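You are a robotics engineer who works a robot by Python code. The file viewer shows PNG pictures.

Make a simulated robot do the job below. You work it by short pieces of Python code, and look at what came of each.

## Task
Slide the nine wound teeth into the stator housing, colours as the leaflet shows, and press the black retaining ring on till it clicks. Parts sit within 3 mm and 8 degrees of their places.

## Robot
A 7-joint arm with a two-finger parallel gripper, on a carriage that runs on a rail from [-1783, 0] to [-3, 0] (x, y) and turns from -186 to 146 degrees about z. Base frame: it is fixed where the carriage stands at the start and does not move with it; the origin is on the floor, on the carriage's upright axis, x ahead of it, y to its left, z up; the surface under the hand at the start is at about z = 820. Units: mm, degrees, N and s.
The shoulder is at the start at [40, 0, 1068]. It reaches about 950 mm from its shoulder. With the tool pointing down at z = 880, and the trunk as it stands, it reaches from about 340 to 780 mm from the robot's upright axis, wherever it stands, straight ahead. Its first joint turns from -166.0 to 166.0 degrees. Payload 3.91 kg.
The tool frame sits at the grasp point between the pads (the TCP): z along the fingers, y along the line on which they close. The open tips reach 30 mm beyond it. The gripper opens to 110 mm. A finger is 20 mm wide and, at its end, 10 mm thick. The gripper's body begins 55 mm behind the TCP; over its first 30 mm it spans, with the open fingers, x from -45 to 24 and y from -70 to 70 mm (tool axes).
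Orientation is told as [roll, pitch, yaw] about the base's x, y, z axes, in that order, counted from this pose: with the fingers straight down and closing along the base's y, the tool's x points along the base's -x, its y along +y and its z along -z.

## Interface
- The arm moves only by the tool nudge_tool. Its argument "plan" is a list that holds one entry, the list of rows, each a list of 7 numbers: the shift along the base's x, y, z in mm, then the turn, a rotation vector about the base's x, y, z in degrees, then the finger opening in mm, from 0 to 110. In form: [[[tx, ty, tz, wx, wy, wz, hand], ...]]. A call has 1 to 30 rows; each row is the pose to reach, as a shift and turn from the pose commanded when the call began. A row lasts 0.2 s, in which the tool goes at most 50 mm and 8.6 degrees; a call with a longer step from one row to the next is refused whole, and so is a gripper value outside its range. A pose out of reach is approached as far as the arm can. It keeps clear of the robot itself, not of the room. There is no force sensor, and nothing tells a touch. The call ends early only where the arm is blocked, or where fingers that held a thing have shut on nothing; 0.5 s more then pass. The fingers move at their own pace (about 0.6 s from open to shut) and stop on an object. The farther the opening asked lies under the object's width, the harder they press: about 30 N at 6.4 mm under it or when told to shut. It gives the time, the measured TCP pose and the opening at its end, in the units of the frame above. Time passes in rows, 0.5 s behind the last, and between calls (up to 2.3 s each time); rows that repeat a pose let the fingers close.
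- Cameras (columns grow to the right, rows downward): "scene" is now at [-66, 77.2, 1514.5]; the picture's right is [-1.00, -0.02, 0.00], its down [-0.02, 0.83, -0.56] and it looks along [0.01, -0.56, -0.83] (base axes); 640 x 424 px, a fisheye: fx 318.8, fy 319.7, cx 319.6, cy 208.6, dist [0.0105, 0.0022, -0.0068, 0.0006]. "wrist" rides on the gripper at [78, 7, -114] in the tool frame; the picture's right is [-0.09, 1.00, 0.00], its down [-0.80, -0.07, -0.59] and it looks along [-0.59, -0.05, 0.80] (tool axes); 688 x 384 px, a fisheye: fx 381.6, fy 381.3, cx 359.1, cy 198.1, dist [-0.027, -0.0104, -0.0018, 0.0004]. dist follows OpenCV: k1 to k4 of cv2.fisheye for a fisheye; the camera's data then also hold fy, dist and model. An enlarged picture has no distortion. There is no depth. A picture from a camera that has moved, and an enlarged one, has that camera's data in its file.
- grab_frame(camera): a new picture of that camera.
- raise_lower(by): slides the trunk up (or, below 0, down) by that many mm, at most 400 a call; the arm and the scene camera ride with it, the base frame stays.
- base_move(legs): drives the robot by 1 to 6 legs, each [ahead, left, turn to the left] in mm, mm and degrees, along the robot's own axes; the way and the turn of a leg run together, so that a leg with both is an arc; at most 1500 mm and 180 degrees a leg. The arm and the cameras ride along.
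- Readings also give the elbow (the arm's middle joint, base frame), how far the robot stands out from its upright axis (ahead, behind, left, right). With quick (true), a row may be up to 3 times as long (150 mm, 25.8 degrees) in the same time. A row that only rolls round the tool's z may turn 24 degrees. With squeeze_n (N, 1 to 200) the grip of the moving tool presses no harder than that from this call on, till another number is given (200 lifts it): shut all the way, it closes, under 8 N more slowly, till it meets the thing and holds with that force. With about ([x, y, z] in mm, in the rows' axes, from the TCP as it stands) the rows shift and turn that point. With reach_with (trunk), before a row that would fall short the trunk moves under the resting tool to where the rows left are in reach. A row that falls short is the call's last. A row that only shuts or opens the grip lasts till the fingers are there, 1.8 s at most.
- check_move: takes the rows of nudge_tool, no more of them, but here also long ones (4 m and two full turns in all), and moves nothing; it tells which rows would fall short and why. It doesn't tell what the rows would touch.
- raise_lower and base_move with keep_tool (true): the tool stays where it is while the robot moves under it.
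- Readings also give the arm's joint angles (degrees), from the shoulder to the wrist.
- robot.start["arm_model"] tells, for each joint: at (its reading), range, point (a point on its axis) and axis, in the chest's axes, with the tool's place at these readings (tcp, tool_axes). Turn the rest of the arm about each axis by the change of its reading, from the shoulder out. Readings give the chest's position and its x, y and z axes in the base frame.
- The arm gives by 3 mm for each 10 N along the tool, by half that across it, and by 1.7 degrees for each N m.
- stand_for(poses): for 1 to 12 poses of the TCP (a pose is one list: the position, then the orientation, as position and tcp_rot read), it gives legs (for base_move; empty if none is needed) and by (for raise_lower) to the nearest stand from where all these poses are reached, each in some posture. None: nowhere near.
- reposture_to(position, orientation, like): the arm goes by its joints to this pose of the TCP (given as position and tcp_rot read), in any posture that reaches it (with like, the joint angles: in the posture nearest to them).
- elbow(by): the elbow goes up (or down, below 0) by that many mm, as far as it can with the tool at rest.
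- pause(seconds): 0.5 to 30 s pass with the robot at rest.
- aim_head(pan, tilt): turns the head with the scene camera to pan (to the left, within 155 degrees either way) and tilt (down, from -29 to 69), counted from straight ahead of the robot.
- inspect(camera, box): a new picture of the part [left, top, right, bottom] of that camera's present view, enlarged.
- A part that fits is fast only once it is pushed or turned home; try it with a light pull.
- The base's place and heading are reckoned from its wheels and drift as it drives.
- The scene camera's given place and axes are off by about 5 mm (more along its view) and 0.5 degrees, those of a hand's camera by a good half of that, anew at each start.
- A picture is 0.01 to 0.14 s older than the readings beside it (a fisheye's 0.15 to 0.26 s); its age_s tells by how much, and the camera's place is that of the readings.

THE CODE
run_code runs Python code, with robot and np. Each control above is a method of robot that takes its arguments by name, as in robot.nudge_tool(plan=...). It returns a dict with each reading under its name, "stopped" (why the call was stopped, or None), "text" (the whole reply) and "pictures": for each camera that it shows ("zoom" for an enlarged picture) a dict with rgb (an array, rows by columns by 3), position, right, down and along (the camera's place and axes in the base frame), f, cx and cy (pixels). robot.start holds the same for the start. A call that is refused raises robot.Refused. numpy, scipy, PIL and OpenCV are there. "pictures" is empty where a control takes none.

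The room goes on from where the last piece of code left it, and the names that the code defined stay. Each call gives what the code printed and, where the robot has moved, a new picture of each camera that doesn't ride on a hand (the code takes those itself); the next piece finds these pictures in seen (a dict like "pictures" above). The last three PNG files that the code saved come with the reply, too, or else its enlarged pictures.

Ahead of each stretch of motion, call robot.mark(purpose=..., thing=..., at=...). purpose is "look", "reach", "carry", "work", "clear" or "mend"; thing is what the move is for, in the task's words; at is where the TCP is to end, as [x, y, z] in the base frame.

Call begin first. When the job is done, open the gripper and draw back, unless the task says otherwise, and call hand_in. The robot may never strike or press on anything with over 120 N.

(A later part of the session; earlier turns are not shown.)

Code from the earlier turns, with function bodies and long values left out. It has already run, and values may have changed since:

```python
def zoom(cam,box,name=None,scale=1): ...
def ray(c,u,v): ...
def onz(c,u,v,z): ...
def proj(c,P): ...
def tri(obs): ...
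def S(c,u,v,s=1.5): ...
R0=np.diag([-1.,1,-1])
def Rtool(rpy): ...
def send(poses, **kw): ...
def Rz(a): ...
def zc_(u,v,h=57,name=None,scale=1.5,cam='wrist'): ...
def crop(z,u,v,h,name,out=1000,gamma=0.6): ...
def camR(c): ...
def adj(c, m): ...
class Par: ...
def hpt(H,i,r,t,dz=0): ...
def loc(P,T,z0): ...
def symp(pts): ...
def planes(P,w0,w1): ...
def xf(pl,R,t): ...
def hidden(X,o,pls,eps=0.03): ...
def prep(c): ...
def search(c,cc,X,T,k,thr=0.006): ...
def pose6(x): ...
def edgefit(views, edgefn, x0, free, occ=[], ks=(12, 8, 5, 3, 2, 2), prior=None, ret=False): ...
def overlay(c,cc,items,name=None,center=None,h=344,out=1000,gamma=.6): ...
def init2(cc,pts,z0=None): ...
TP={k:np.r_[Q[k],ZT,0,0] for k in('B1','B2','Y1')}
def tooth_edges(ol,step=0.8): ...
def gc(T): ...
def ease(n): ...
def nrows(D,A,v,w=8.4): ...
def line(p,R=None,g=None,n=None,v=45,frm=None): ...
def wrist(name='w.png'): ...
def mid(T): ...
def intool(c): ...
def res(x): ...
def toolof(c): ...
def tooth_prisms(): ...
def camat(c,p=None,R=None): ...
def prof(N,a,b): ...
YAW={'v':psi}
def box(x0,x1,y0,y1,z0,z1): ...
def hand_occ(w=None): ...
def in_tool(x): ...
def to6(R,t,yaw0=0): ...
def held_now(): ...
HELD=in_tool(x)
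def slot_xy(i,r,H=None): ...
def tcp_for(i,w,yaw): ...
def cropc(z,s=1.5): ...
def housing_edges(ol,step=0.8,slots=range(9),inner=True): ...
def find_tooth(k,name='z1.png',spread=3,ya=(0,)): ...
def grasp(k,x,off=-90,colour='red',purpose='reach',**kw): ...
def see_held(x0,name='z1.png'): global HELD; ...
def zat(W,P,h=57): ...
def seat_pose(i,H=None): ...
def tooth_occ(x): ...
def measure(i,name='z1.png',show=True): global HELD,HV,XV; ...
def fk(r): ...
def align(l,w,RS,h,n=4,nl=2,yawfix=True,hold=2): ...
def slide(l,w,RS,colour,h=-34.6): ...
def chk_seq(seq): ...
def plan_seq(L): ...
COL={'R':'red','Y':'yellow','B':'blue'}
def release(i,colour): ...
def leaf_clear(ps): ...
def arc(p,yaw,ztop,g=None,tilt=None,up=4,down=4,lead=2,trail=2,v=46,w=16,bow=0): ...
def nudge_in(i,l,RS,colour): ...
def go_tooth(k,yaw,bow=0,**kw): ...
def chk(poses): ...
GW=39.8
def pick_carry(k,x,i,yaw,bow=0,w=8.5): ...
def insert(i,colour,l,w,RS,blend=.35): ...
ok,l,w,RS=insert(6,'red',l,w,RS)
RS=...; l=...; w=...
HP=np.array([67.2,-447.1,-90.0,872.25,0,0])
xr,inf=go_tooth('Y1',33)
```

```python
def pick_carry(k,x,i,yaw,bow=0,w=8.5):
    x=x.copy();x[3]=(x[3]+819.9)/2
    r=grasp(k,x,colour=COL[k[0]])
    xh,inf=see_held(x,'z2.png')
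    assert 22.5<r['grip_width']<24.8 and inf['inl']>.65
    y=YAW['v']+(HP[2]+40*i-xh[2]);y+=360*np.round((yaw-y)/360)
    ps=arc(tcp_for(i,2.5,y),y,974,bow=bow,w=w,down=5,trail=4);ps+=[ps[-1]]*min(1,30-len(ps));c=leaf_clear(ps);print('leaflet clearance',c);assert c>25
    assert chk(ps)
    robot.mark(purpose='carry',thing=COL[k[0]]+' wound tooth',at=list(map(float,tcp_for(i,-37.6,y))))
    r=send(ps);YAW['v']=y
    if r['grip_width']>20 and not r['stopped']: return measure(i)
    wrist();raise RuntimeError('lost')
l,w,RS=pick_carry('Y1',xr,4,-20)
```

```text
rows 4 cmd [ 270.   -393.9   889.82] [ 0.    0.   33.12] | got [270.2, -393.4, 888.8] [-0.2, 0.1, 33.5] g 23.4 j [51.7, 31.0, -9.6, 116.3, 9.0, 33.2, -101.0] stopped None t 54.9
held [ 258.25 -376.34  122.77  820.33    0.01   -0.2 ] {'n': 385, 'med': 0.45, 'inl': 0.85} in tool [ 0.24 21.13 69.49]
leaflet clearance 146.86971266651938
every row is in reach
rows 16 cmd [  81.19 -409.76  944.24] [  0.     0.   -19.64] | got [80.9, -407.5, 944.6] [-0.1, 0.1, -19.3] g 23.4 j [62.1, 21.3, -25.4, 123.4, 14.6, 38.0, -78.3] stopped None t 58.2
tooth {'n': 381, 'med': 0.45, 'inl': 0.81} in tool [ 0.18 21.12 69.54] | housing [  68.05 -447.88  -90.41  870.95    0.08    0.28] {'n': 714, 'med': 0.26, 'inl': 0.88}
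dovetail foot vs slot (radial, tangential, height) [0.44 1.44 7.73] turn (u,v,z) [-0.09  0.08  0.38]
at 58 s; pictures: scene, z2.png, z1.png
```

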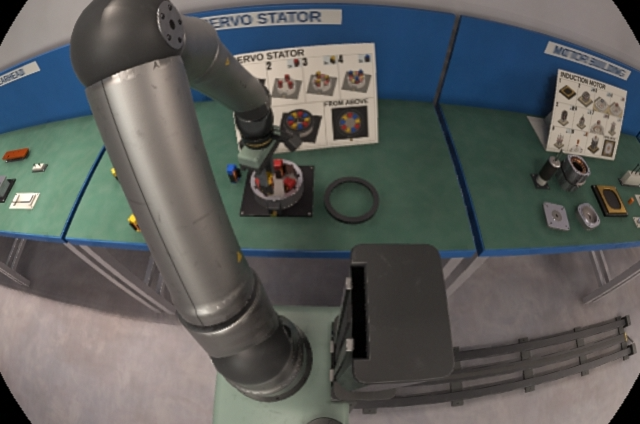

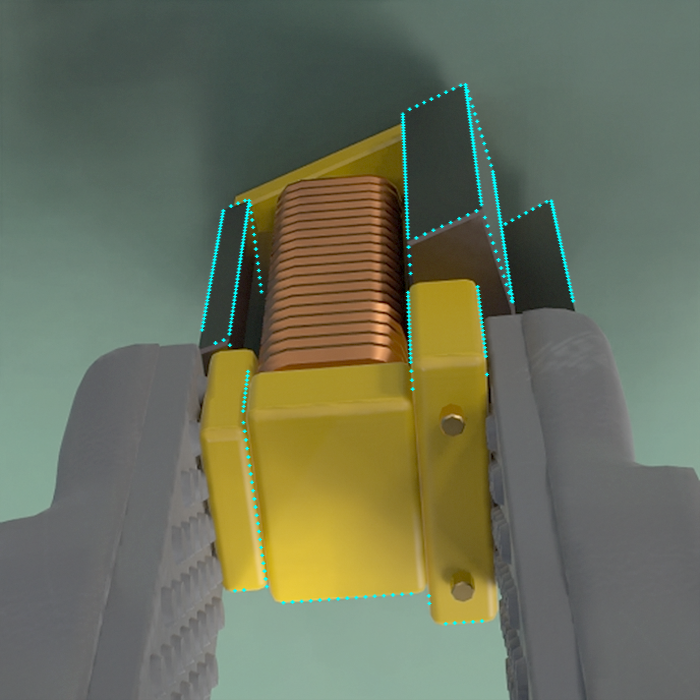

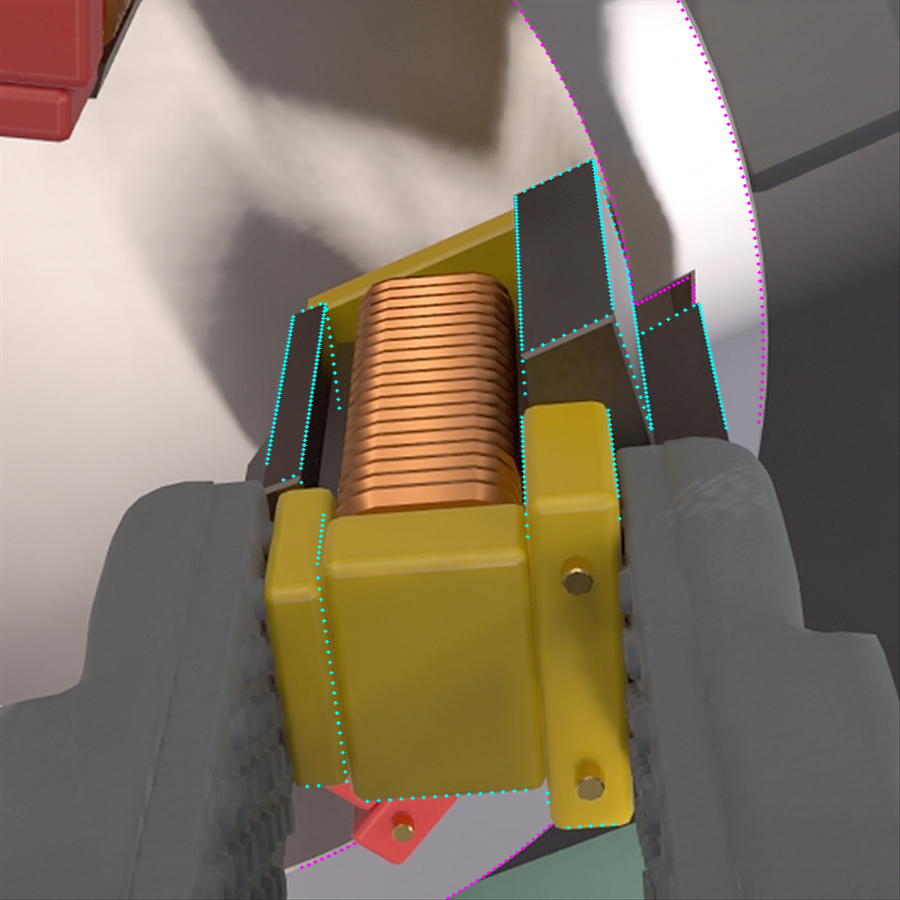

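```python
BIAS=np.array([-.7,.5])
def insert(i,colour,l,w,RS,blend=.4):
    z0=HELD[1][2];He=(1-blend)*(HV[:2]+BIAS)+blend*HP[:2]
    l=l+(RS.T@np.r_[HV[:2]-He,0]);l[2]+=(HV[3]-HP[3])*.6;print('using',l)
    r=send(align(l,w,RS,-3.0,n=5,hold=1));l,w,RS=measure(i,'z2.png')
    if l[2]>-1.8 or abs(HELD[1][2]-z0)>.8: print('NOT IN');return False,l,w,RS
    l2=l.copy();l2[:2]*=.6
    r=slide(l2,w,RS,colour);l,w,RS=measure(i)
    return l[2]<-32.3,l,w,RS
ok,l,w,RS=insert(4,'yellow',l,w,RS);print(ok)
```

```text
using [0.14 0.52 6.95]
rows 6 cmd [  81.5  -410.02  934.28] [  0.     0.   -20.02] | got [80.6, -408.9, 933.9] [0.0, -0.1, -19.9] g 23.4 j [62.9, 22.6, -24.9, 123.6, 15.7, 36.6, -78.8] stopped None t 59.5
tooth {'n': 336, 'med': 0.47, 'inl': 0.81} in tool [ 0.28 21.18 69.31] | housing [  68.1  -446.54  -90.19  871.8    -0.09    0.17] {'n': 707, 'med': 0.21, 'inl': 0.84}
dovetail foot vs slot (radial, tangential, height) [-0.95  0.39 -2.66] turn (u,v,z) [-0.32 -0.13 -0.05]
rows 7 cmd [  81.91 -409.57  902.34] [  0.     0.   -20.02] | got [80.6, -407.9, 903.8] [-0.1, -0.1, -19.8] g 23.4 j [64.7, 26.3, -22.6, 124.5, 18.4, 32.2, -81.1] stopped None t 61.0
tooth {'n': 177, 'med': 0.36, 'inl': 0.95} in tool [ 0.02 21.06 69.56] | housing [  67.59 -447.02  -90.26  870.61    0.04    0.09] {'n': 572, 'med': 0.25, 'inl': 0.87}
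dovetail foot vs slot (radial, tangential, height) [  0.08  -0.35 -33.63] turn (u,v,z) [-0.09 -0.08 -0.25]
True
at 61 s; pictures: scene, z2.png, z1.png
```

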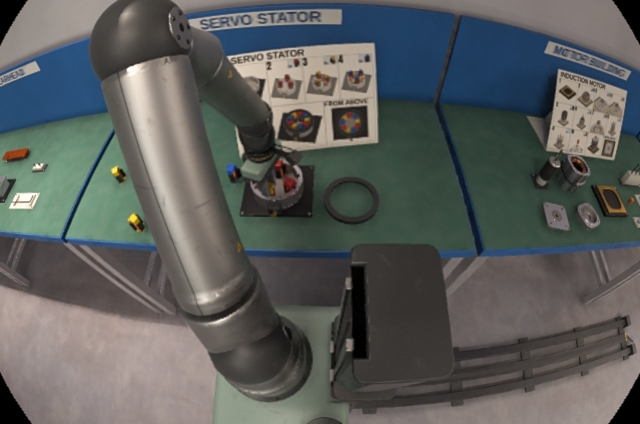

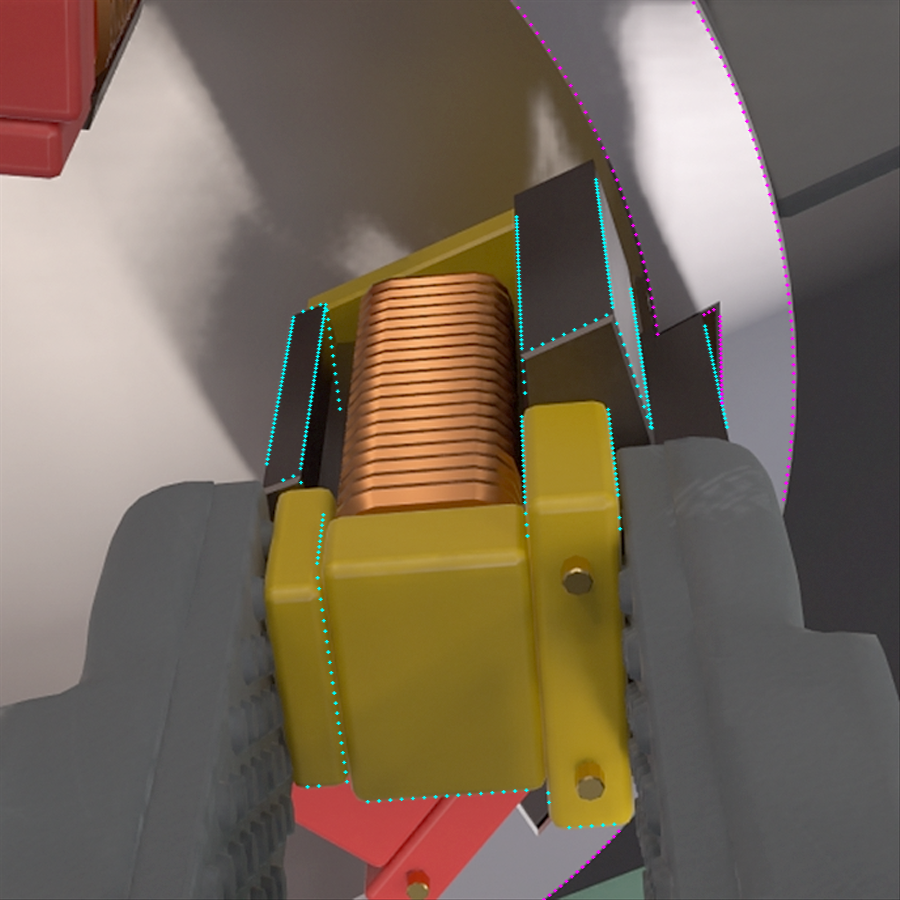

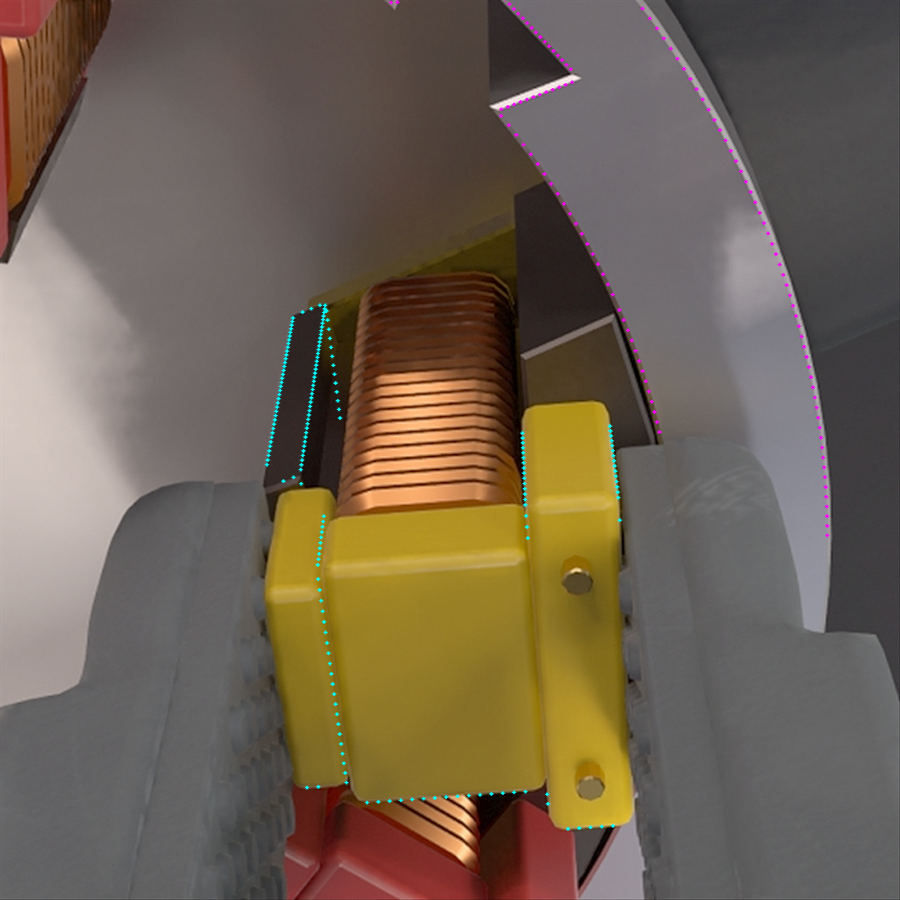

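```python
HP=np.array([67.35,-447.05,-90.05,872.2,0,0])
release(4,'yellow')
xr,inf=go_tooth('Y2',-119)
```

```text
rows 2 cmd [  81.91 -409.57  903.84] [  0.     0.   -20.02] | got [81.3, -407.2, 902.9] [-0.1, -0.1, -19.8] g 40.4 j [64.7, 26.2, -22.6, 124.7, 18.4, 32.1, -81.0] stopped None t 61.5
leaflet clearance 133.30773937508098
rows 20 cmd [ 448.35 -315.4   922.  ] [   0.      0.   -119.27] | got [447.9, -313.5, 921.3] [-0.2, 0.1, -119.0] g 40.4 j [7.0, 40.8, -41.3, 103.1, 34.6, 49.7, 54.2] stopped None t 65.6
Y2 [ 466.68 -325.68  -29.27  819.62    0.      0.  ] -> [ 465.53 -326.82  -29.39  819.76    0.      0.  ] {'n': 522, 'med': 0.61, 'inl': 0.76} cap [ 447.22 -316.51]
at 66 s; pictures: scene, z1.png
```

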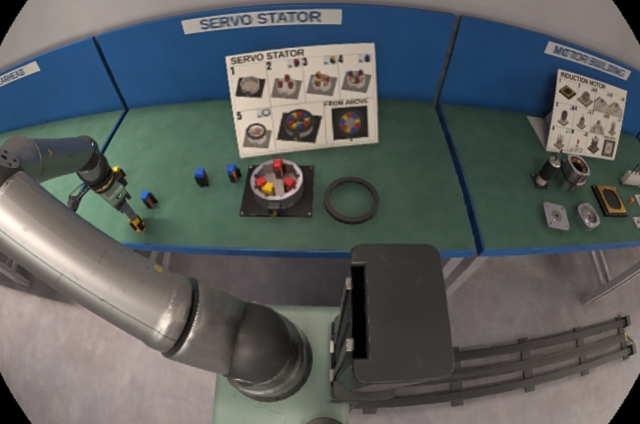

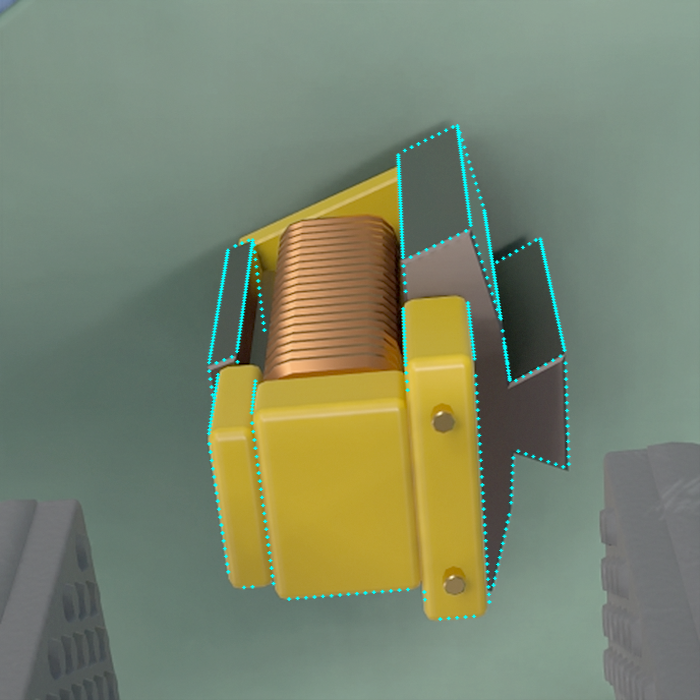

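```python
l,w,RS=pick_carry('Y2',xr,1,-140)
import shutil;shutil.copy('z1.png','z0.png')
if np.abs(l[:2]).max()<2.2 and np.abs(w).max()<1.2 and abs(l[2]-6.8)<1.6:
    ok,l,w,RS=insert(1,'yellow',l,w,RS);print(ok)
```

```text
rows 4 cmd [ 447.22 -316.51  889.63] [   0.      0.   -119.39] | got [448.4, -316.0, 889.4] [-0.1, 0.2, -119.5] g 23.3 j [9.0, 43.7, -39.0, 103.8, 37.0, 46.4, 52.5] stopped None t 66.9
held [ 466.61 -325.53  -28.91  820.03   -0.04   -0.44] {'n': 407, 'med': 0.42, 'inl': 0.83} in tool [ 1.65 21.31 69.6 ]
leaflet clearance 87.29505187019124
every row is in reach
rows 18 cmd [  91.69 -478.41  944.3 ] [   0.      0.   -140.53] | got [91.8, -479.0, 945.1] [0.0, 0.2, -140.4] g 23.3 j [46.5, 37.0, -48.8, 109.6, 36.3, 50.3, 26.2] stopped None t 70.7
tooth {'n': 410, 'med': 0.41, 'inl': 0.81} in tool [ 1.64 21.29 69.63] | housing [  67.61 -446.17  -90.25  871.     -0.11   -0.11] {'n': 644, 'med': 0.18, 'inl': 0.98}
dovetail foot vs slot (radial, tangential, height) [ 0.46 -0.58  7.96] turn (u,v,z) [ 0.09 -0.38  0.22]
using [ 0.76 -0.14  7.24]
rows 6 cmd [  91.32 -477.74  934.06] [   0.      0.   -140.53] | got [90.5, -476.9, 936.3] [0.3, 0.1, -140.2] g 23.3 j [46.9, 37.3, -48.1, 110.6, 37.2, 48.8, 25.4] stopped None t 72.1
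tooth {'n': 339, 'med': 0.57, 'inl': 0.82} in tool [ 1.95 21.28 69.47] | housing [  67.68 -447.46  -90.19  869.94   -0.43    0.07] {'n': 621, 'med': 0.16, 'inl': 0.98}
dovetail foot vs slot (radial, tangential, height) [-1.33  0.6  -0.7 ] turn (u,v,z) [ 0.24 -0.6   0.63]
NOT IN
False
at 72 s; pictures: scene, z1.png, z0.png, z2.png
```

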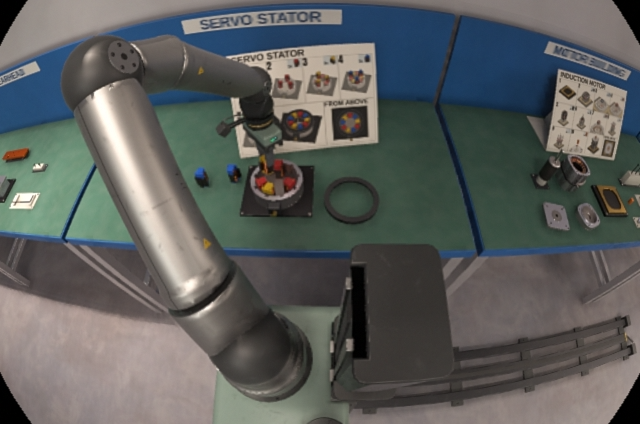

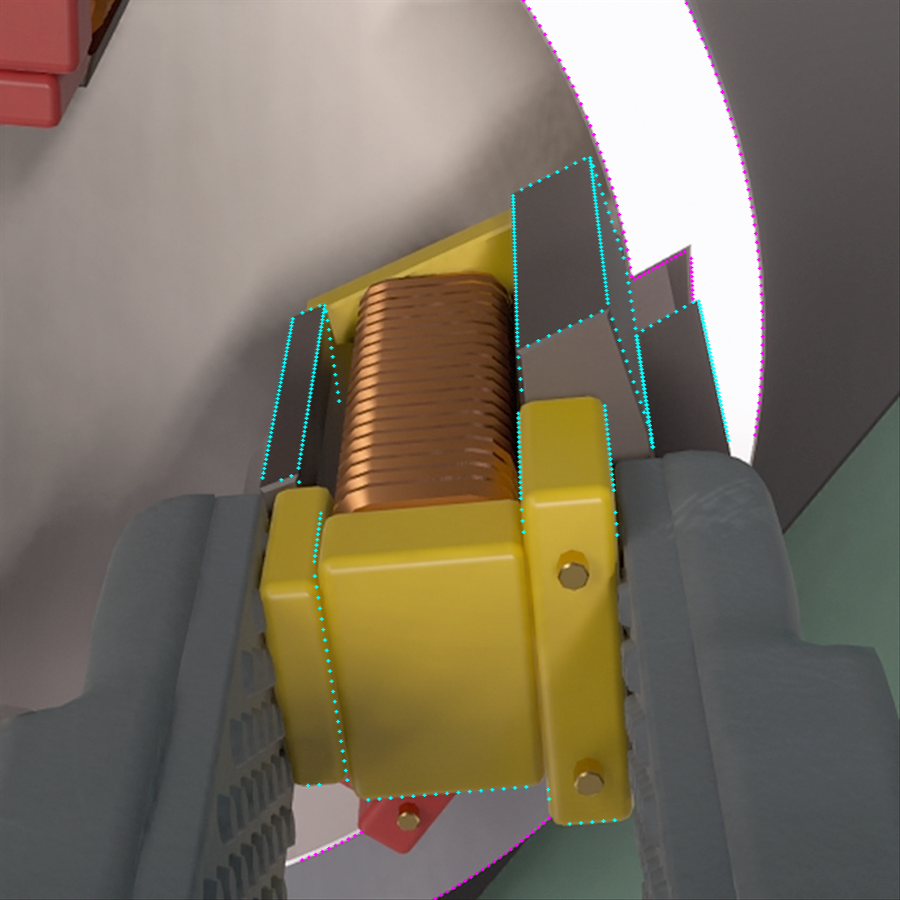

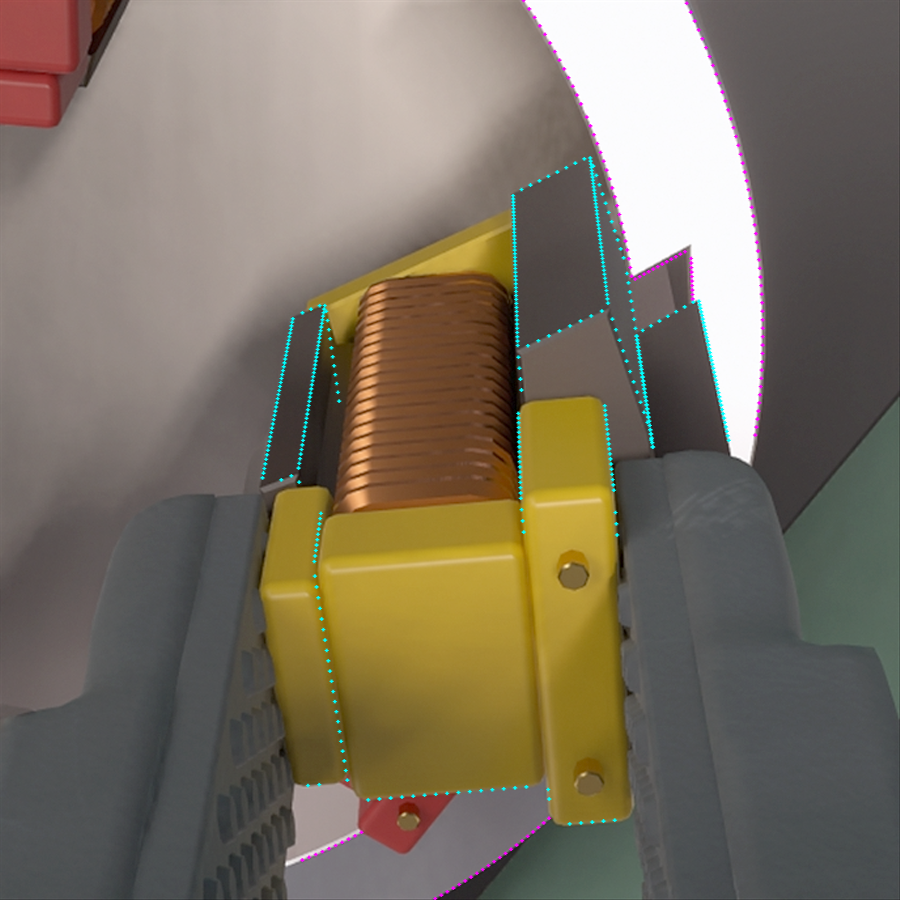

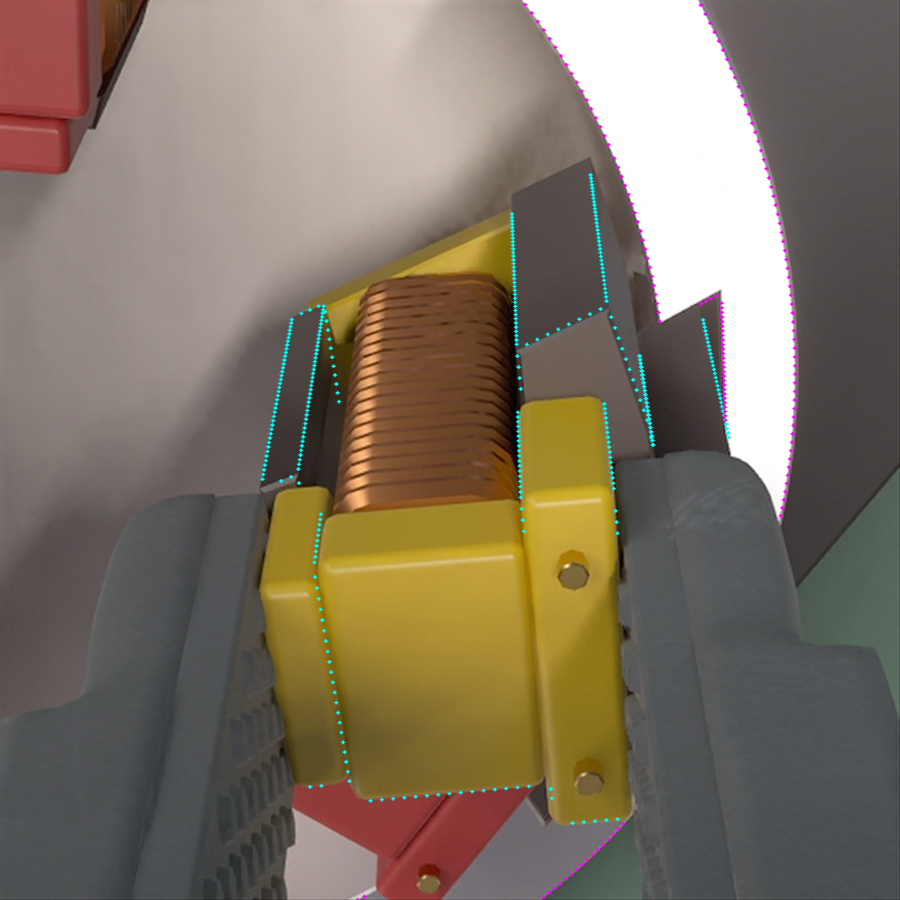

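```python
l2=l.copy();l2[:2]=[-1.1,.4]
l,w,RS=nudge_in(1,l2,RS,'yellow')
print('cap centre in tool',HELD[0]@[-33,0,46]+HELD[1])
```

```text
rows 6 cmd [  91.71 -478.84  933.56] [   0.      0.   -140.53] | got [90.7, -477.3, 933.2] [-0.1, 0.0, -140.3] g 23.3 j [46.9, 37.7, -48.0, 110.4, 37.2, 48.7, 25.6] stopped None t 73.4
tooth {'n': 343, 'med': 0.45, 'inl': 0.78} in tool [ 1.83 21.31 69.65] | housing [  67.67 -447.6   -89.96  871.79    0.02    0.07] {'n': 617, 'med': 0.18, 'inl': 0.94}
dovetail foot vs slot (radial, tangential, height) [-0.31 -0.09 -3.53] turn (u,v,z) [-0.03 -0.38  0.26]
cap centre in tool [  1.32 -11.96  23.84]
at 73 s; pictures: scene, z2.png
```

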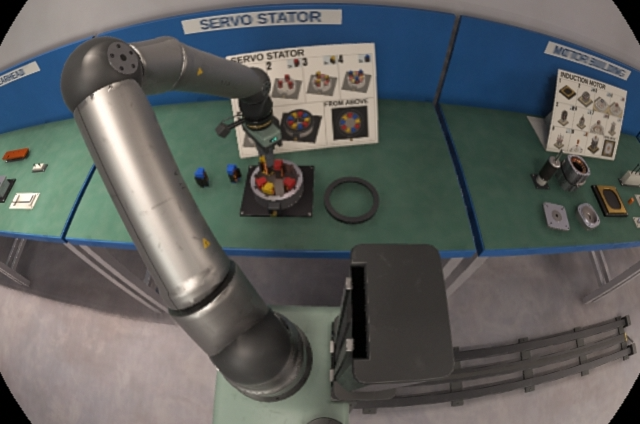

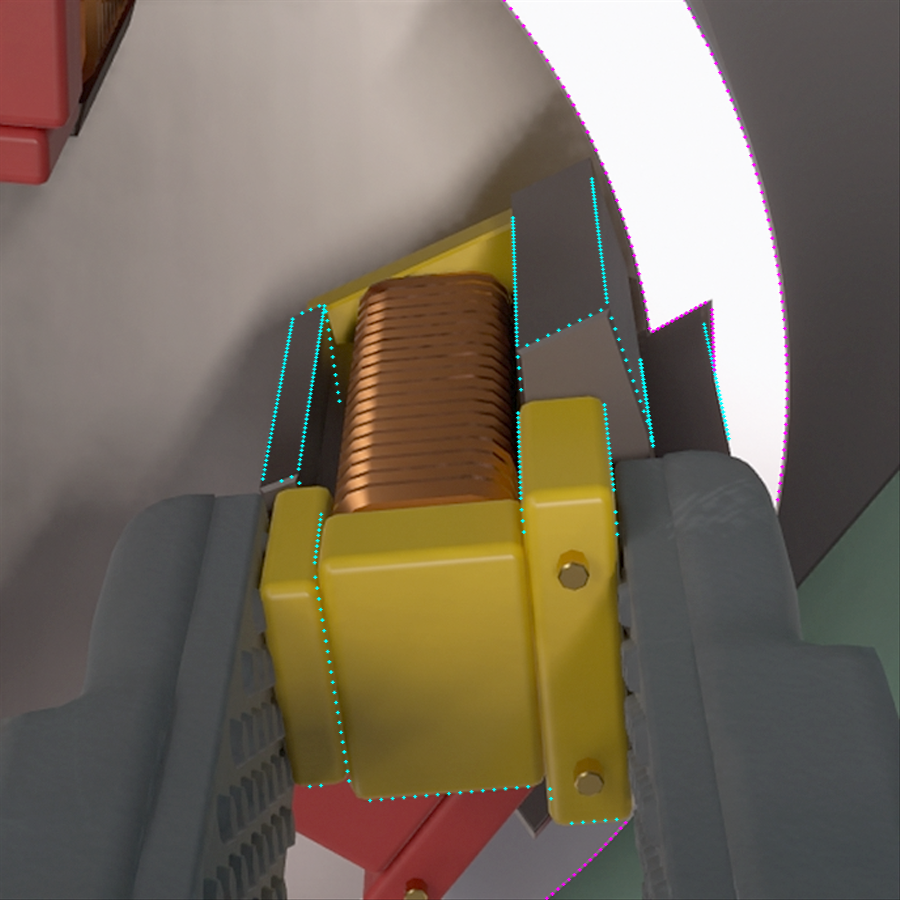

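```python
l2=l.copy();l2[:2]=[-.1,-.5]
r=slide(l2,w,RS,'yellow');l,w,RS=measure(1)
```

```text
rows 7 cmd [  92.16 -478.6   902.49] [   0.      0.   -140.53] | got [91.8, -478.3, 904.9] [-0.2, 0.1, -140.3] g 23.3 j [49.1, 40.6, -45.1, 110.7, 40.0, 45.8, 23.6] stopped None t 74.9
tooth {'n': 173, 'med': 0.29, 'inl': 0.87} in tool [ 2.12 21.44 69.5 ] | housing [  67.99 -447.31  -90.19  870.34   -0.02    0.15] {'n': 466, 'med': 0.15, 'inl': 0.97}
dovetail foot vs slot (radial, tangential, height) [  0.01   0.49 -32.91] turn (u,v,z) [-0.03 -0.52  0.91]
at 75 s; pictures: scene, z1.png
```

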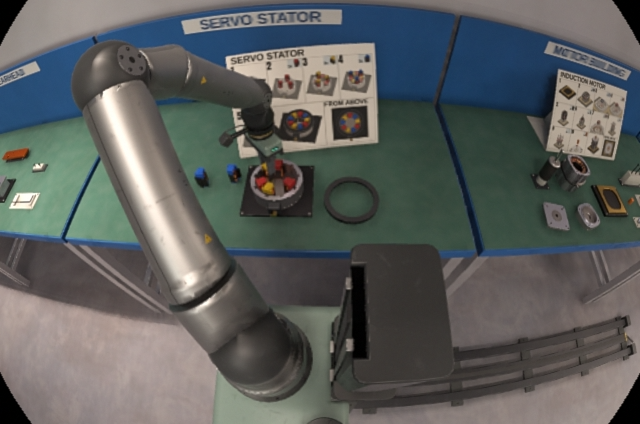

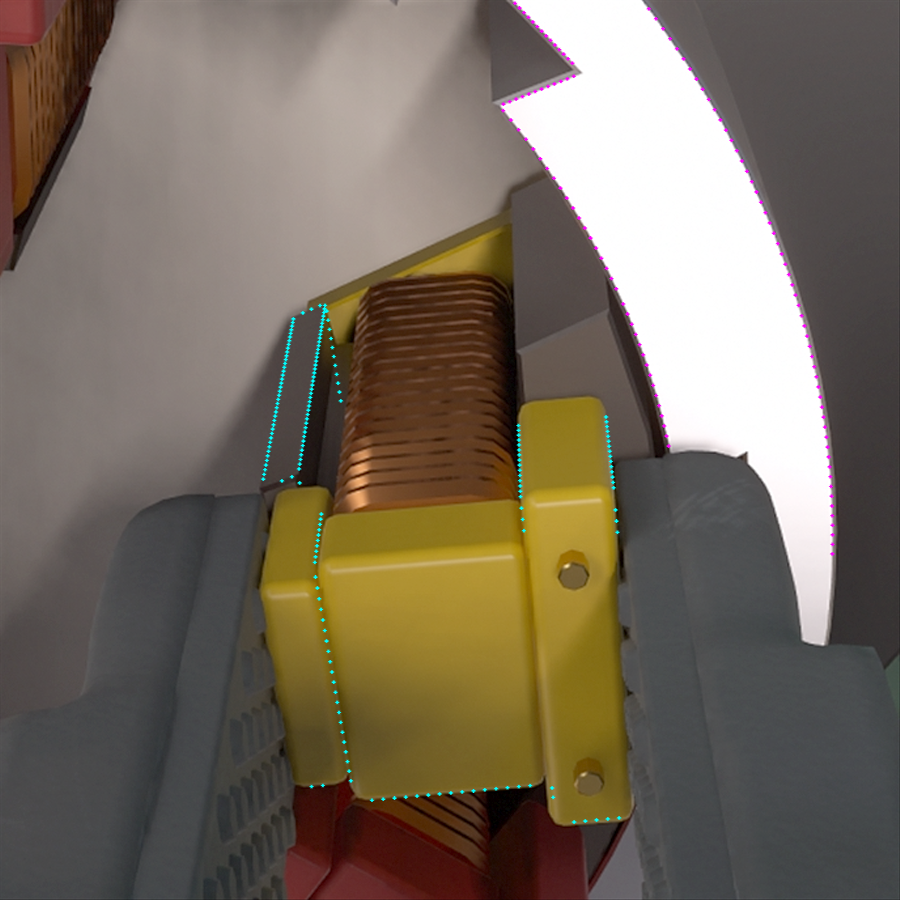

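```python
HP=np.array([67.45,-447.05,-90.05,872.1,0,0])
release(1,'yellow')
TP['Y3']=np.array([603.9,-506.0,-61.2,819.7,0,0])
xr,inf=go_tooth('Y3',-151)
```

```text
rows 2 cmd [  92.16 -478.6   903.99] [   0.      0.   -140.53] | got [91.7, -478.4, 904.9] [-0.2, 0.1, -140.3] g 40.5 j [49.0, 40.7, -45.1, 110.7, 39.9, 45.9, 23.7] stopped None t 75.5
leaflet clearance 72.39473831589514
rows 19 cmd [ 593.78 -487.59  922.  ] [   0.     0.  -151.2] | got [593.2, -485.9, 921.9] [0.0, 0.0, -151.2] g 40.5 j [32.9, 76.0, -42.0, 25.9, 40.8, 84.4, 101.2] stopped None t 79.3
Y3 [ 603.9 -506.   -61.2  819.7    0.     0. ] -> [ 604.15 -507.06  -60.89  820.26    0.      0.  ] {'n': 522, 'med': 0.5, 'inl': 0.82} cap [ 593.93 -488.71]
at 79 s; pictures: scene, z1.png
```

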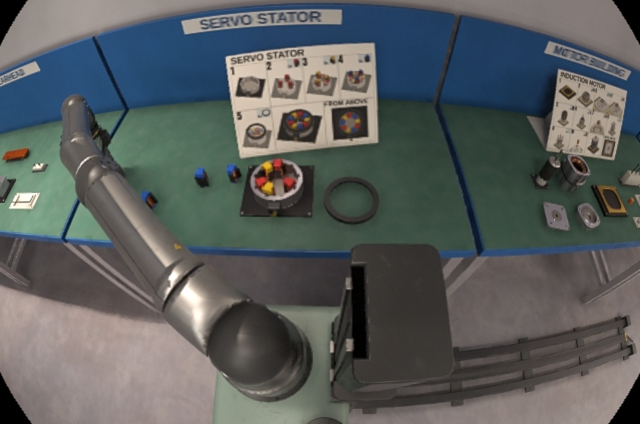

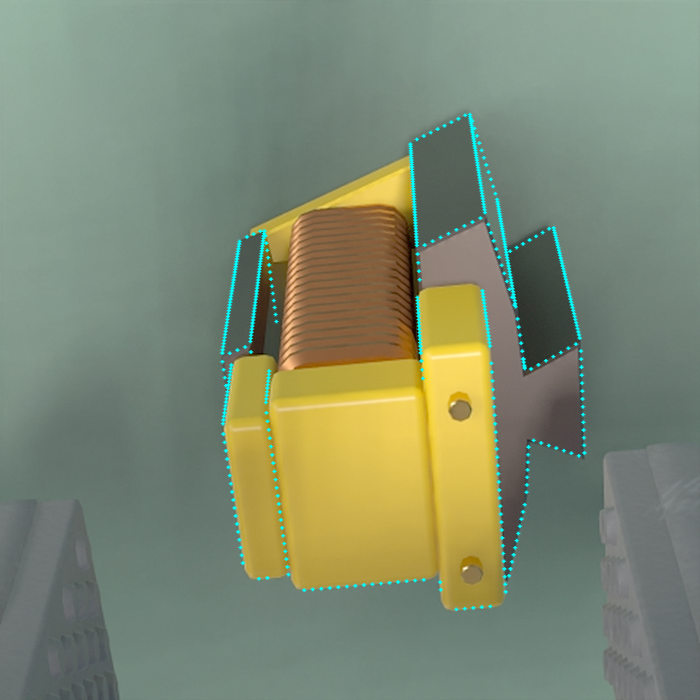

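```python
def grasp(k,x,off=-90,colour='red',purpose='reach',**kw):
    yaw=x[2]+off;yaw+=360*np.round((YAW['v']-yaw)/360);ex=(Rz(yaw).as_matrix()@R0)[:,0]
    tg=np.r_[gc(x),x[3]+GW+30]+.6*ex
    robot.mark(purpose=purpose,thing=colour+' wound tooth',at=list(map(float,tg)))
    ps=line(tg,Rz(yaw),n=3);ps+=[ps[-1]]
    send(ps);YAW['v']=yaw
    xh,inf=see_held(x,None);c=HELD[0]@[-30,0,46]+HELD[1];print('cap in tool before closing',c)
    if abs(c[0])>.7 and inf['inl']>.65:
        tg=tg+ex*c[0]*.75;return send([(tg,Rz(yaw),34),(tg,Rz(yaw),30),(tg,Rz(yaw),0)])
    return send([(tg,Rz(yaw),0)])
l,w,RS=pick_carry('Y3',xr,7,-260,bow=10)
```

```text
rows 4 cmd [ 594.45 -488.41  889.88] [   0.      0.   -150.89] | got [593.7, -486.4, 889.9] [0.0, 0.1, -150.6] g 40.5 j [33.1, 78.4, -41.3, 25.8, 40.8, 82.1, 100.7] stopped None t 80.3
held [ 603.52 -506.36  -61.14  815.74    0.14    0.01] {'n': 526, 'med': 0.48, 'inl': 0.76} in tool [-0.81 20.09 74.14]
cap in tool before closing [-0.79 -9.89 28.13]
rows 3 cmd [ 593.93 -488.7   889.88] [   0.      0.   -150.89] | got [593.4, -487.3, 890.5] [0.0, 0.1, -150.6] g 23.5 j [33.1, 78.3, -41.3, 25.9, 40.8, 82.0, 100.5] stopped None t 81.5
held [ 604.29 -506.47  -61.02  819.2    -0.01    0.59] {'n': 387, 'med': 0.39, 'inl': 0.79} in tool [ 0.41 20.56 70.68]
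leaflet clearance 110.27185182875748
every row is in reach
rows 23 cmd [  27.54 -453.6   945.28] [  0.     0.   100.07] | got [28.8, -453.6, 945.5] [0.2, 0.0, 100.3] g 23.5 j [39.3, 47.4, -70.3, 115.3, 53.7, 58.9, 123.2] stopped None t 86.2
tooth {'n': 384, 'med': 0.37, 'inl': 0.78} in tool [ 0.57 20.55 70.2 ] | housing [  66.24 -447.24  -90.05  871.27    0.34   -0.12] {'n': 562, 'med': 0.3, 'inl': 0.91}
dovetail foot vs slot (radial, tangential, height) [-1.24  0.23  8.45] turn (u,v,z) [-0.48  0.21  0.3 ]
at 86 s; pictures: scene, z2.png, z1.png
```

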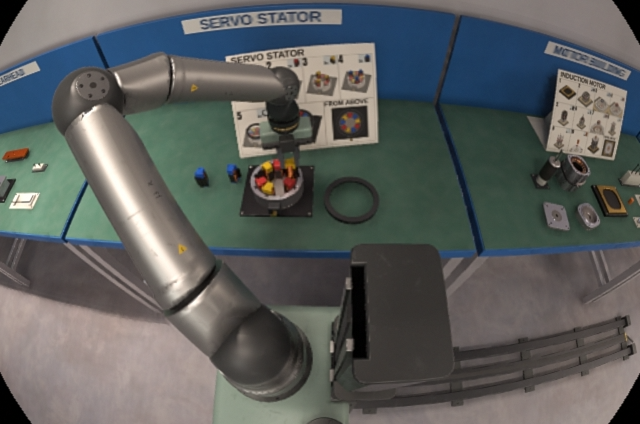

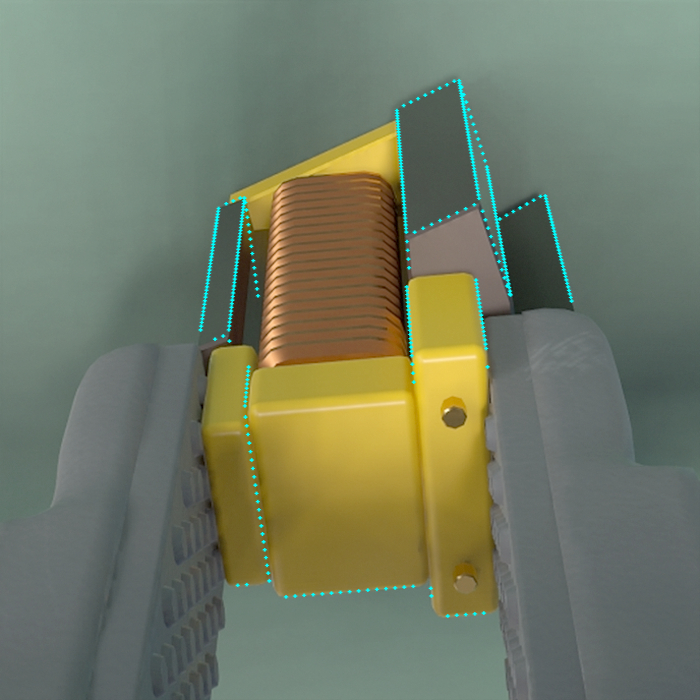

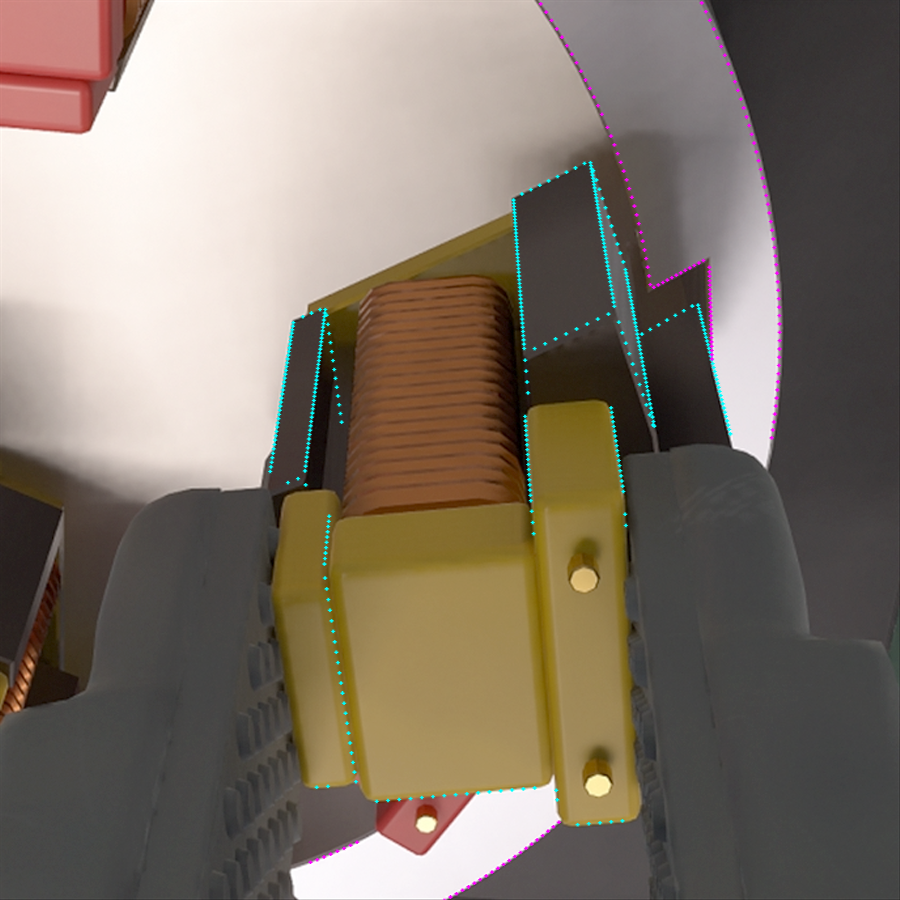

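```python
robot.pause(seconds=0.5);l,w,RS=measure(7)
```

```text
tooth {'n': 385, 'med': 0.37, 'inl': 0.78} in tool [ 0.59 20.57 70.1 ] | housing [  66.28 -447.38  -90.13  872.94    0.06   -0.02] {'n': 595, 'med': 0.29, 'inl': 0.92}
dovetail foot vs slot (radial, tangential, height) [-1.16  0.18  6.6 ] turn (u,v,z) [-0.37  0.46  0.42]
at 87 s; pictures: scene, z1.png
```

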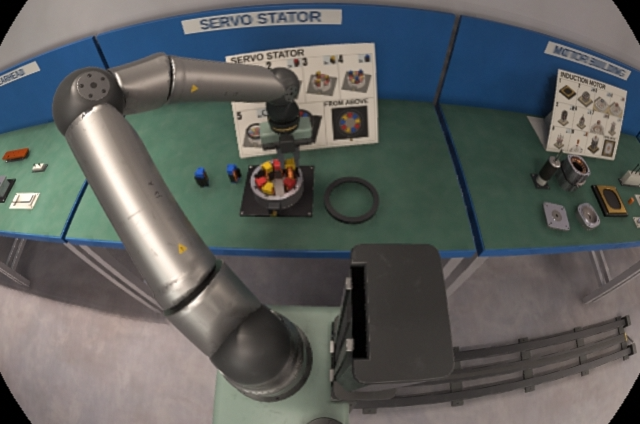

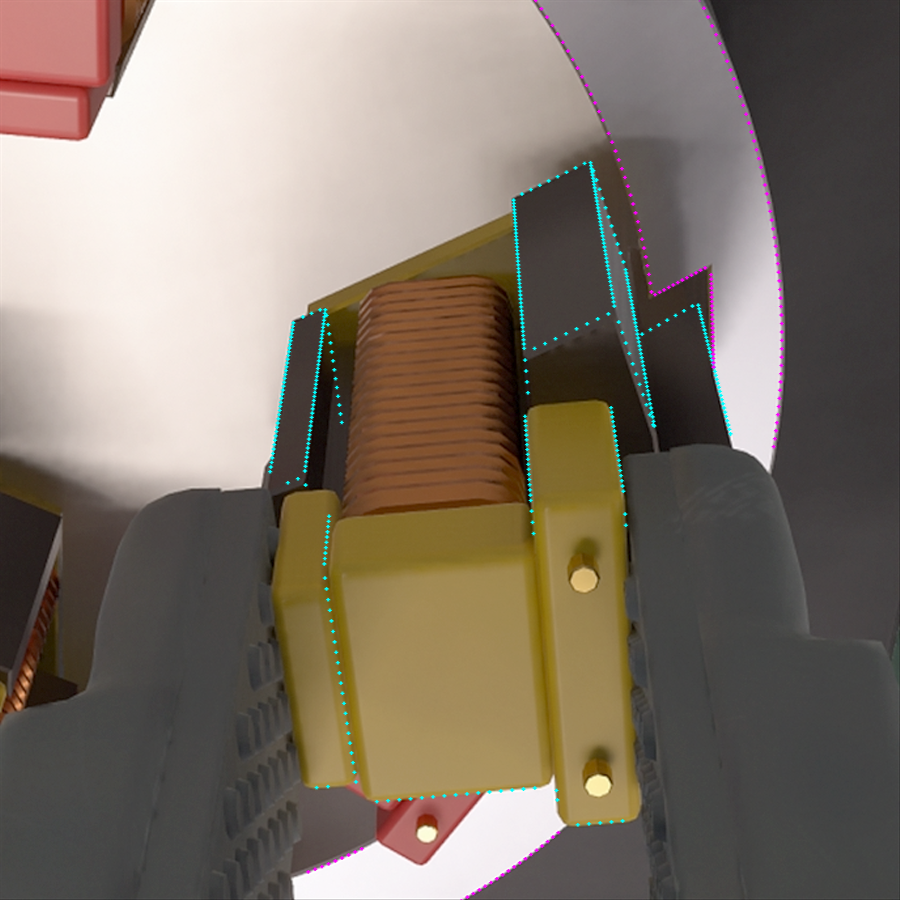

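```python
def insert(i,colour,l,w,RS,blend=.6):
    z0=HELD[1][2];He=(1-blend)*HV[:2]+blend*slot_xy(i,.35)
    l=l+(RS.T@np.r_[HV[:2]-He,0]);l[2]+=(HV[3]-HP[3])*.6;print('using',l)
    r=send(align(l,w*.8,RS,-3.2,n=5,hold=2));l,w,RS=measure(i,'z2.png')
    if l[2]>-1.8 or abs(HELD[1][2]-z0)>.8: print('NOT IN');return False,l,w,RS
    l2=l.copy();l2[:2]*=.5
    r=slide(l2,w,RS,colour);l,w,RS=measure(i)
    return l[2]<-32.3,l,w,RS
ok,l,w,RS=insert(7,'yellow',l,w,RS);print(ok)
```

```text
using [-0.65  0.26  7.1 ]
rows 7 cmd [  26.88 -453.57  934.97] [ 0.    0.   99.74] | got [27.9, -451.7, 934.9] [0.2, 0.0, 99.9] g 23.5 j [40.2, 48.2, -69.1, 115.7, 55.0, 57.9, 122.7] stopped None t 88.2
tooth {'n': 341, 'med': 0.49, 'inl': 0.82} in tool [ 0.39 20.51 70.41] | housing [  67.07 -447.25  -89.83  873.05    0.26   -0.08] {'n': 546, 'med': 0.29, 'inl': 0.92}
dovetail foot vs slot (radial, tangential, height) [ 0.25 -0.63 -3.92] turn (u,v,z) [-0.37  0.29 -0.44]
rows 7 cmd [  27.06 -453.86  904.3 ] [ 0.    0.   99.74] | got [27.5, -452.5, 904.4] [0.2, 0.1, 99.9] g 23.5 j [42.3, 50.3, -65.4, 116.4, 58.4, 55.0, 120.6] stopped None t 89.7
tooth {'n': 187, 'med': 0.33, 'inl': 0.96} in tool [ 0.32 20.5  70.52] | housing [  66.93 -447.39  -90.15  871.02    0.42   -0.13] {'n': 451, 'med': 0.22, 'inl': 0.94}
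dovetail foot vs slot (radial, tangential, height) [  0.16  -0.26 -32.51] turn (u,v,z) [-0.39  0.12 -0.21]
True
at 90 s; pictures: scene, z2.png, z1.png
```

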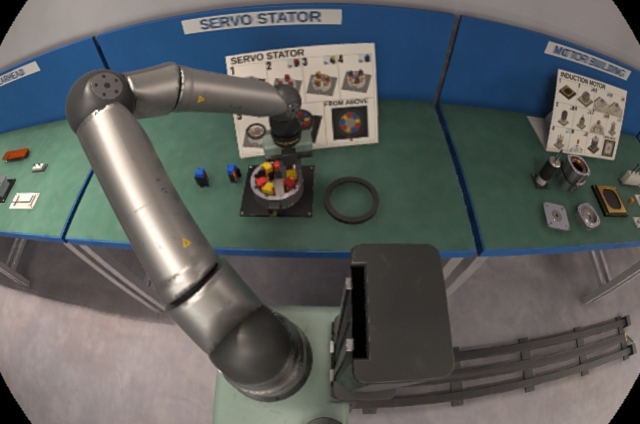

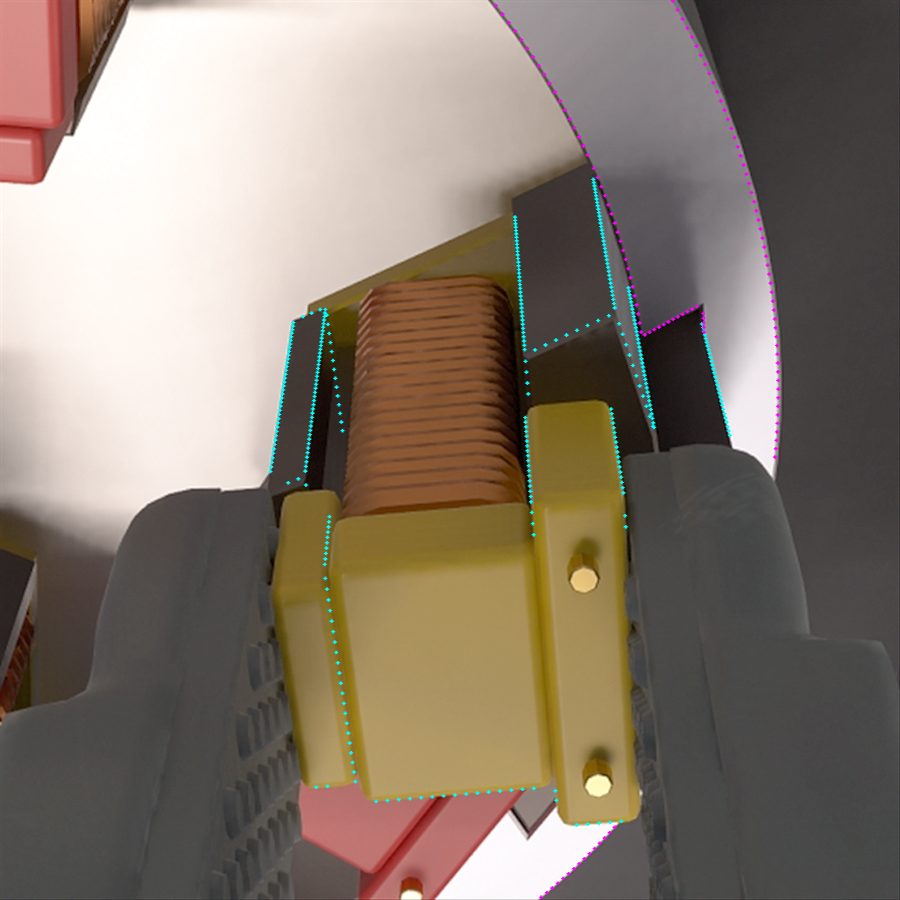

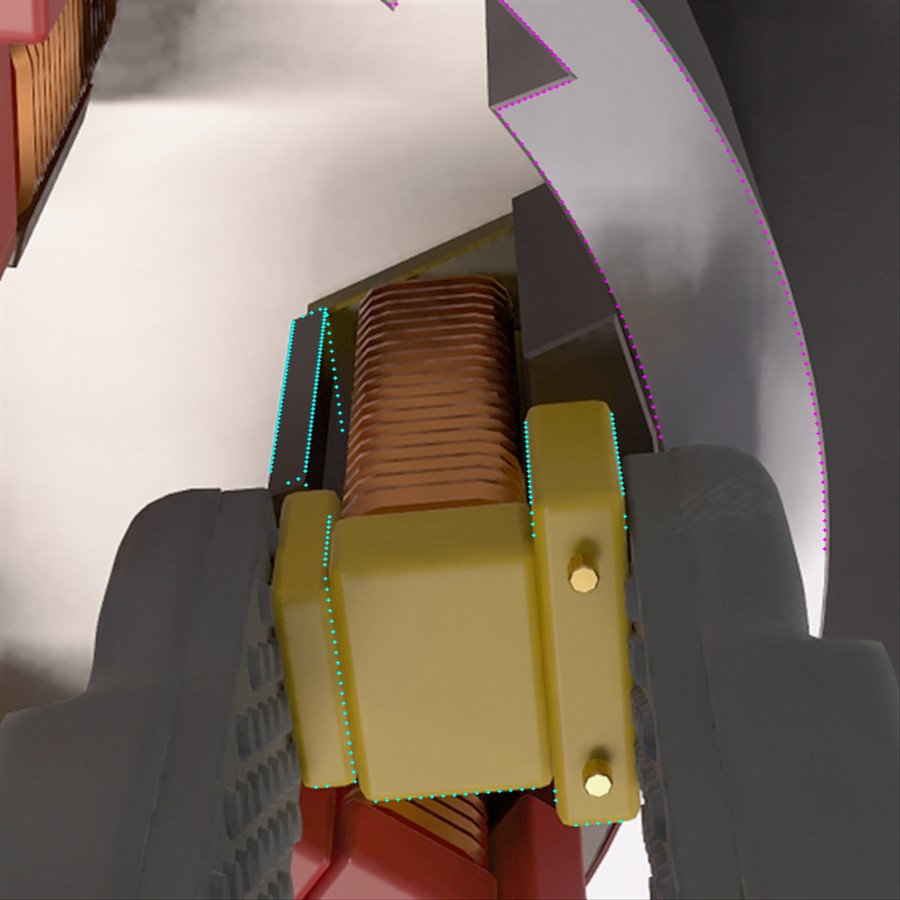

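```python
HP=np.array([67.35,-447.1,-90.03,872.25,0,0])
release(7,'yellow')
TP['B1']=np.array([195.8,-504.9,-95.95,819.7,0,0])
xr,inf=go_tooth('B1',-186)
```

```text
rows 2 cmd [  27.06 -453.86  905.8 ] [ 0.    0.   99.74] | got [27.8, -452.2, 905.1] [0.2, 0.0, 99.7] g 40.4 j [42.3, 50.2, -65.6, 116.4, 58.2, 55.1, 120.6] stopped None t 90.3
leaflet clearance 65.30629416114645
rows 17 cmd [ 197.98 -484.    922.  ] [  0.     0.   174.05] | got [195.3, -482.9, 922.5] [-0.1, -0.1, 174.1] g 40.4 j [34.2, 44.8, -51.8, 104.9, 43.9, 53.0, 79.4] stopped None t 93.8
B1 [ 195.8  -504.9   -95.95  819.7     0.      0.  ] -> [ 196.64 -505.81  -95.78  820.39    0.      0.  ] {'n': 518, 'med': 0.53, 'inl': 0.79} cap [ 198.76 -484.91]
at 94 s; pictures: scene, z1.png
```

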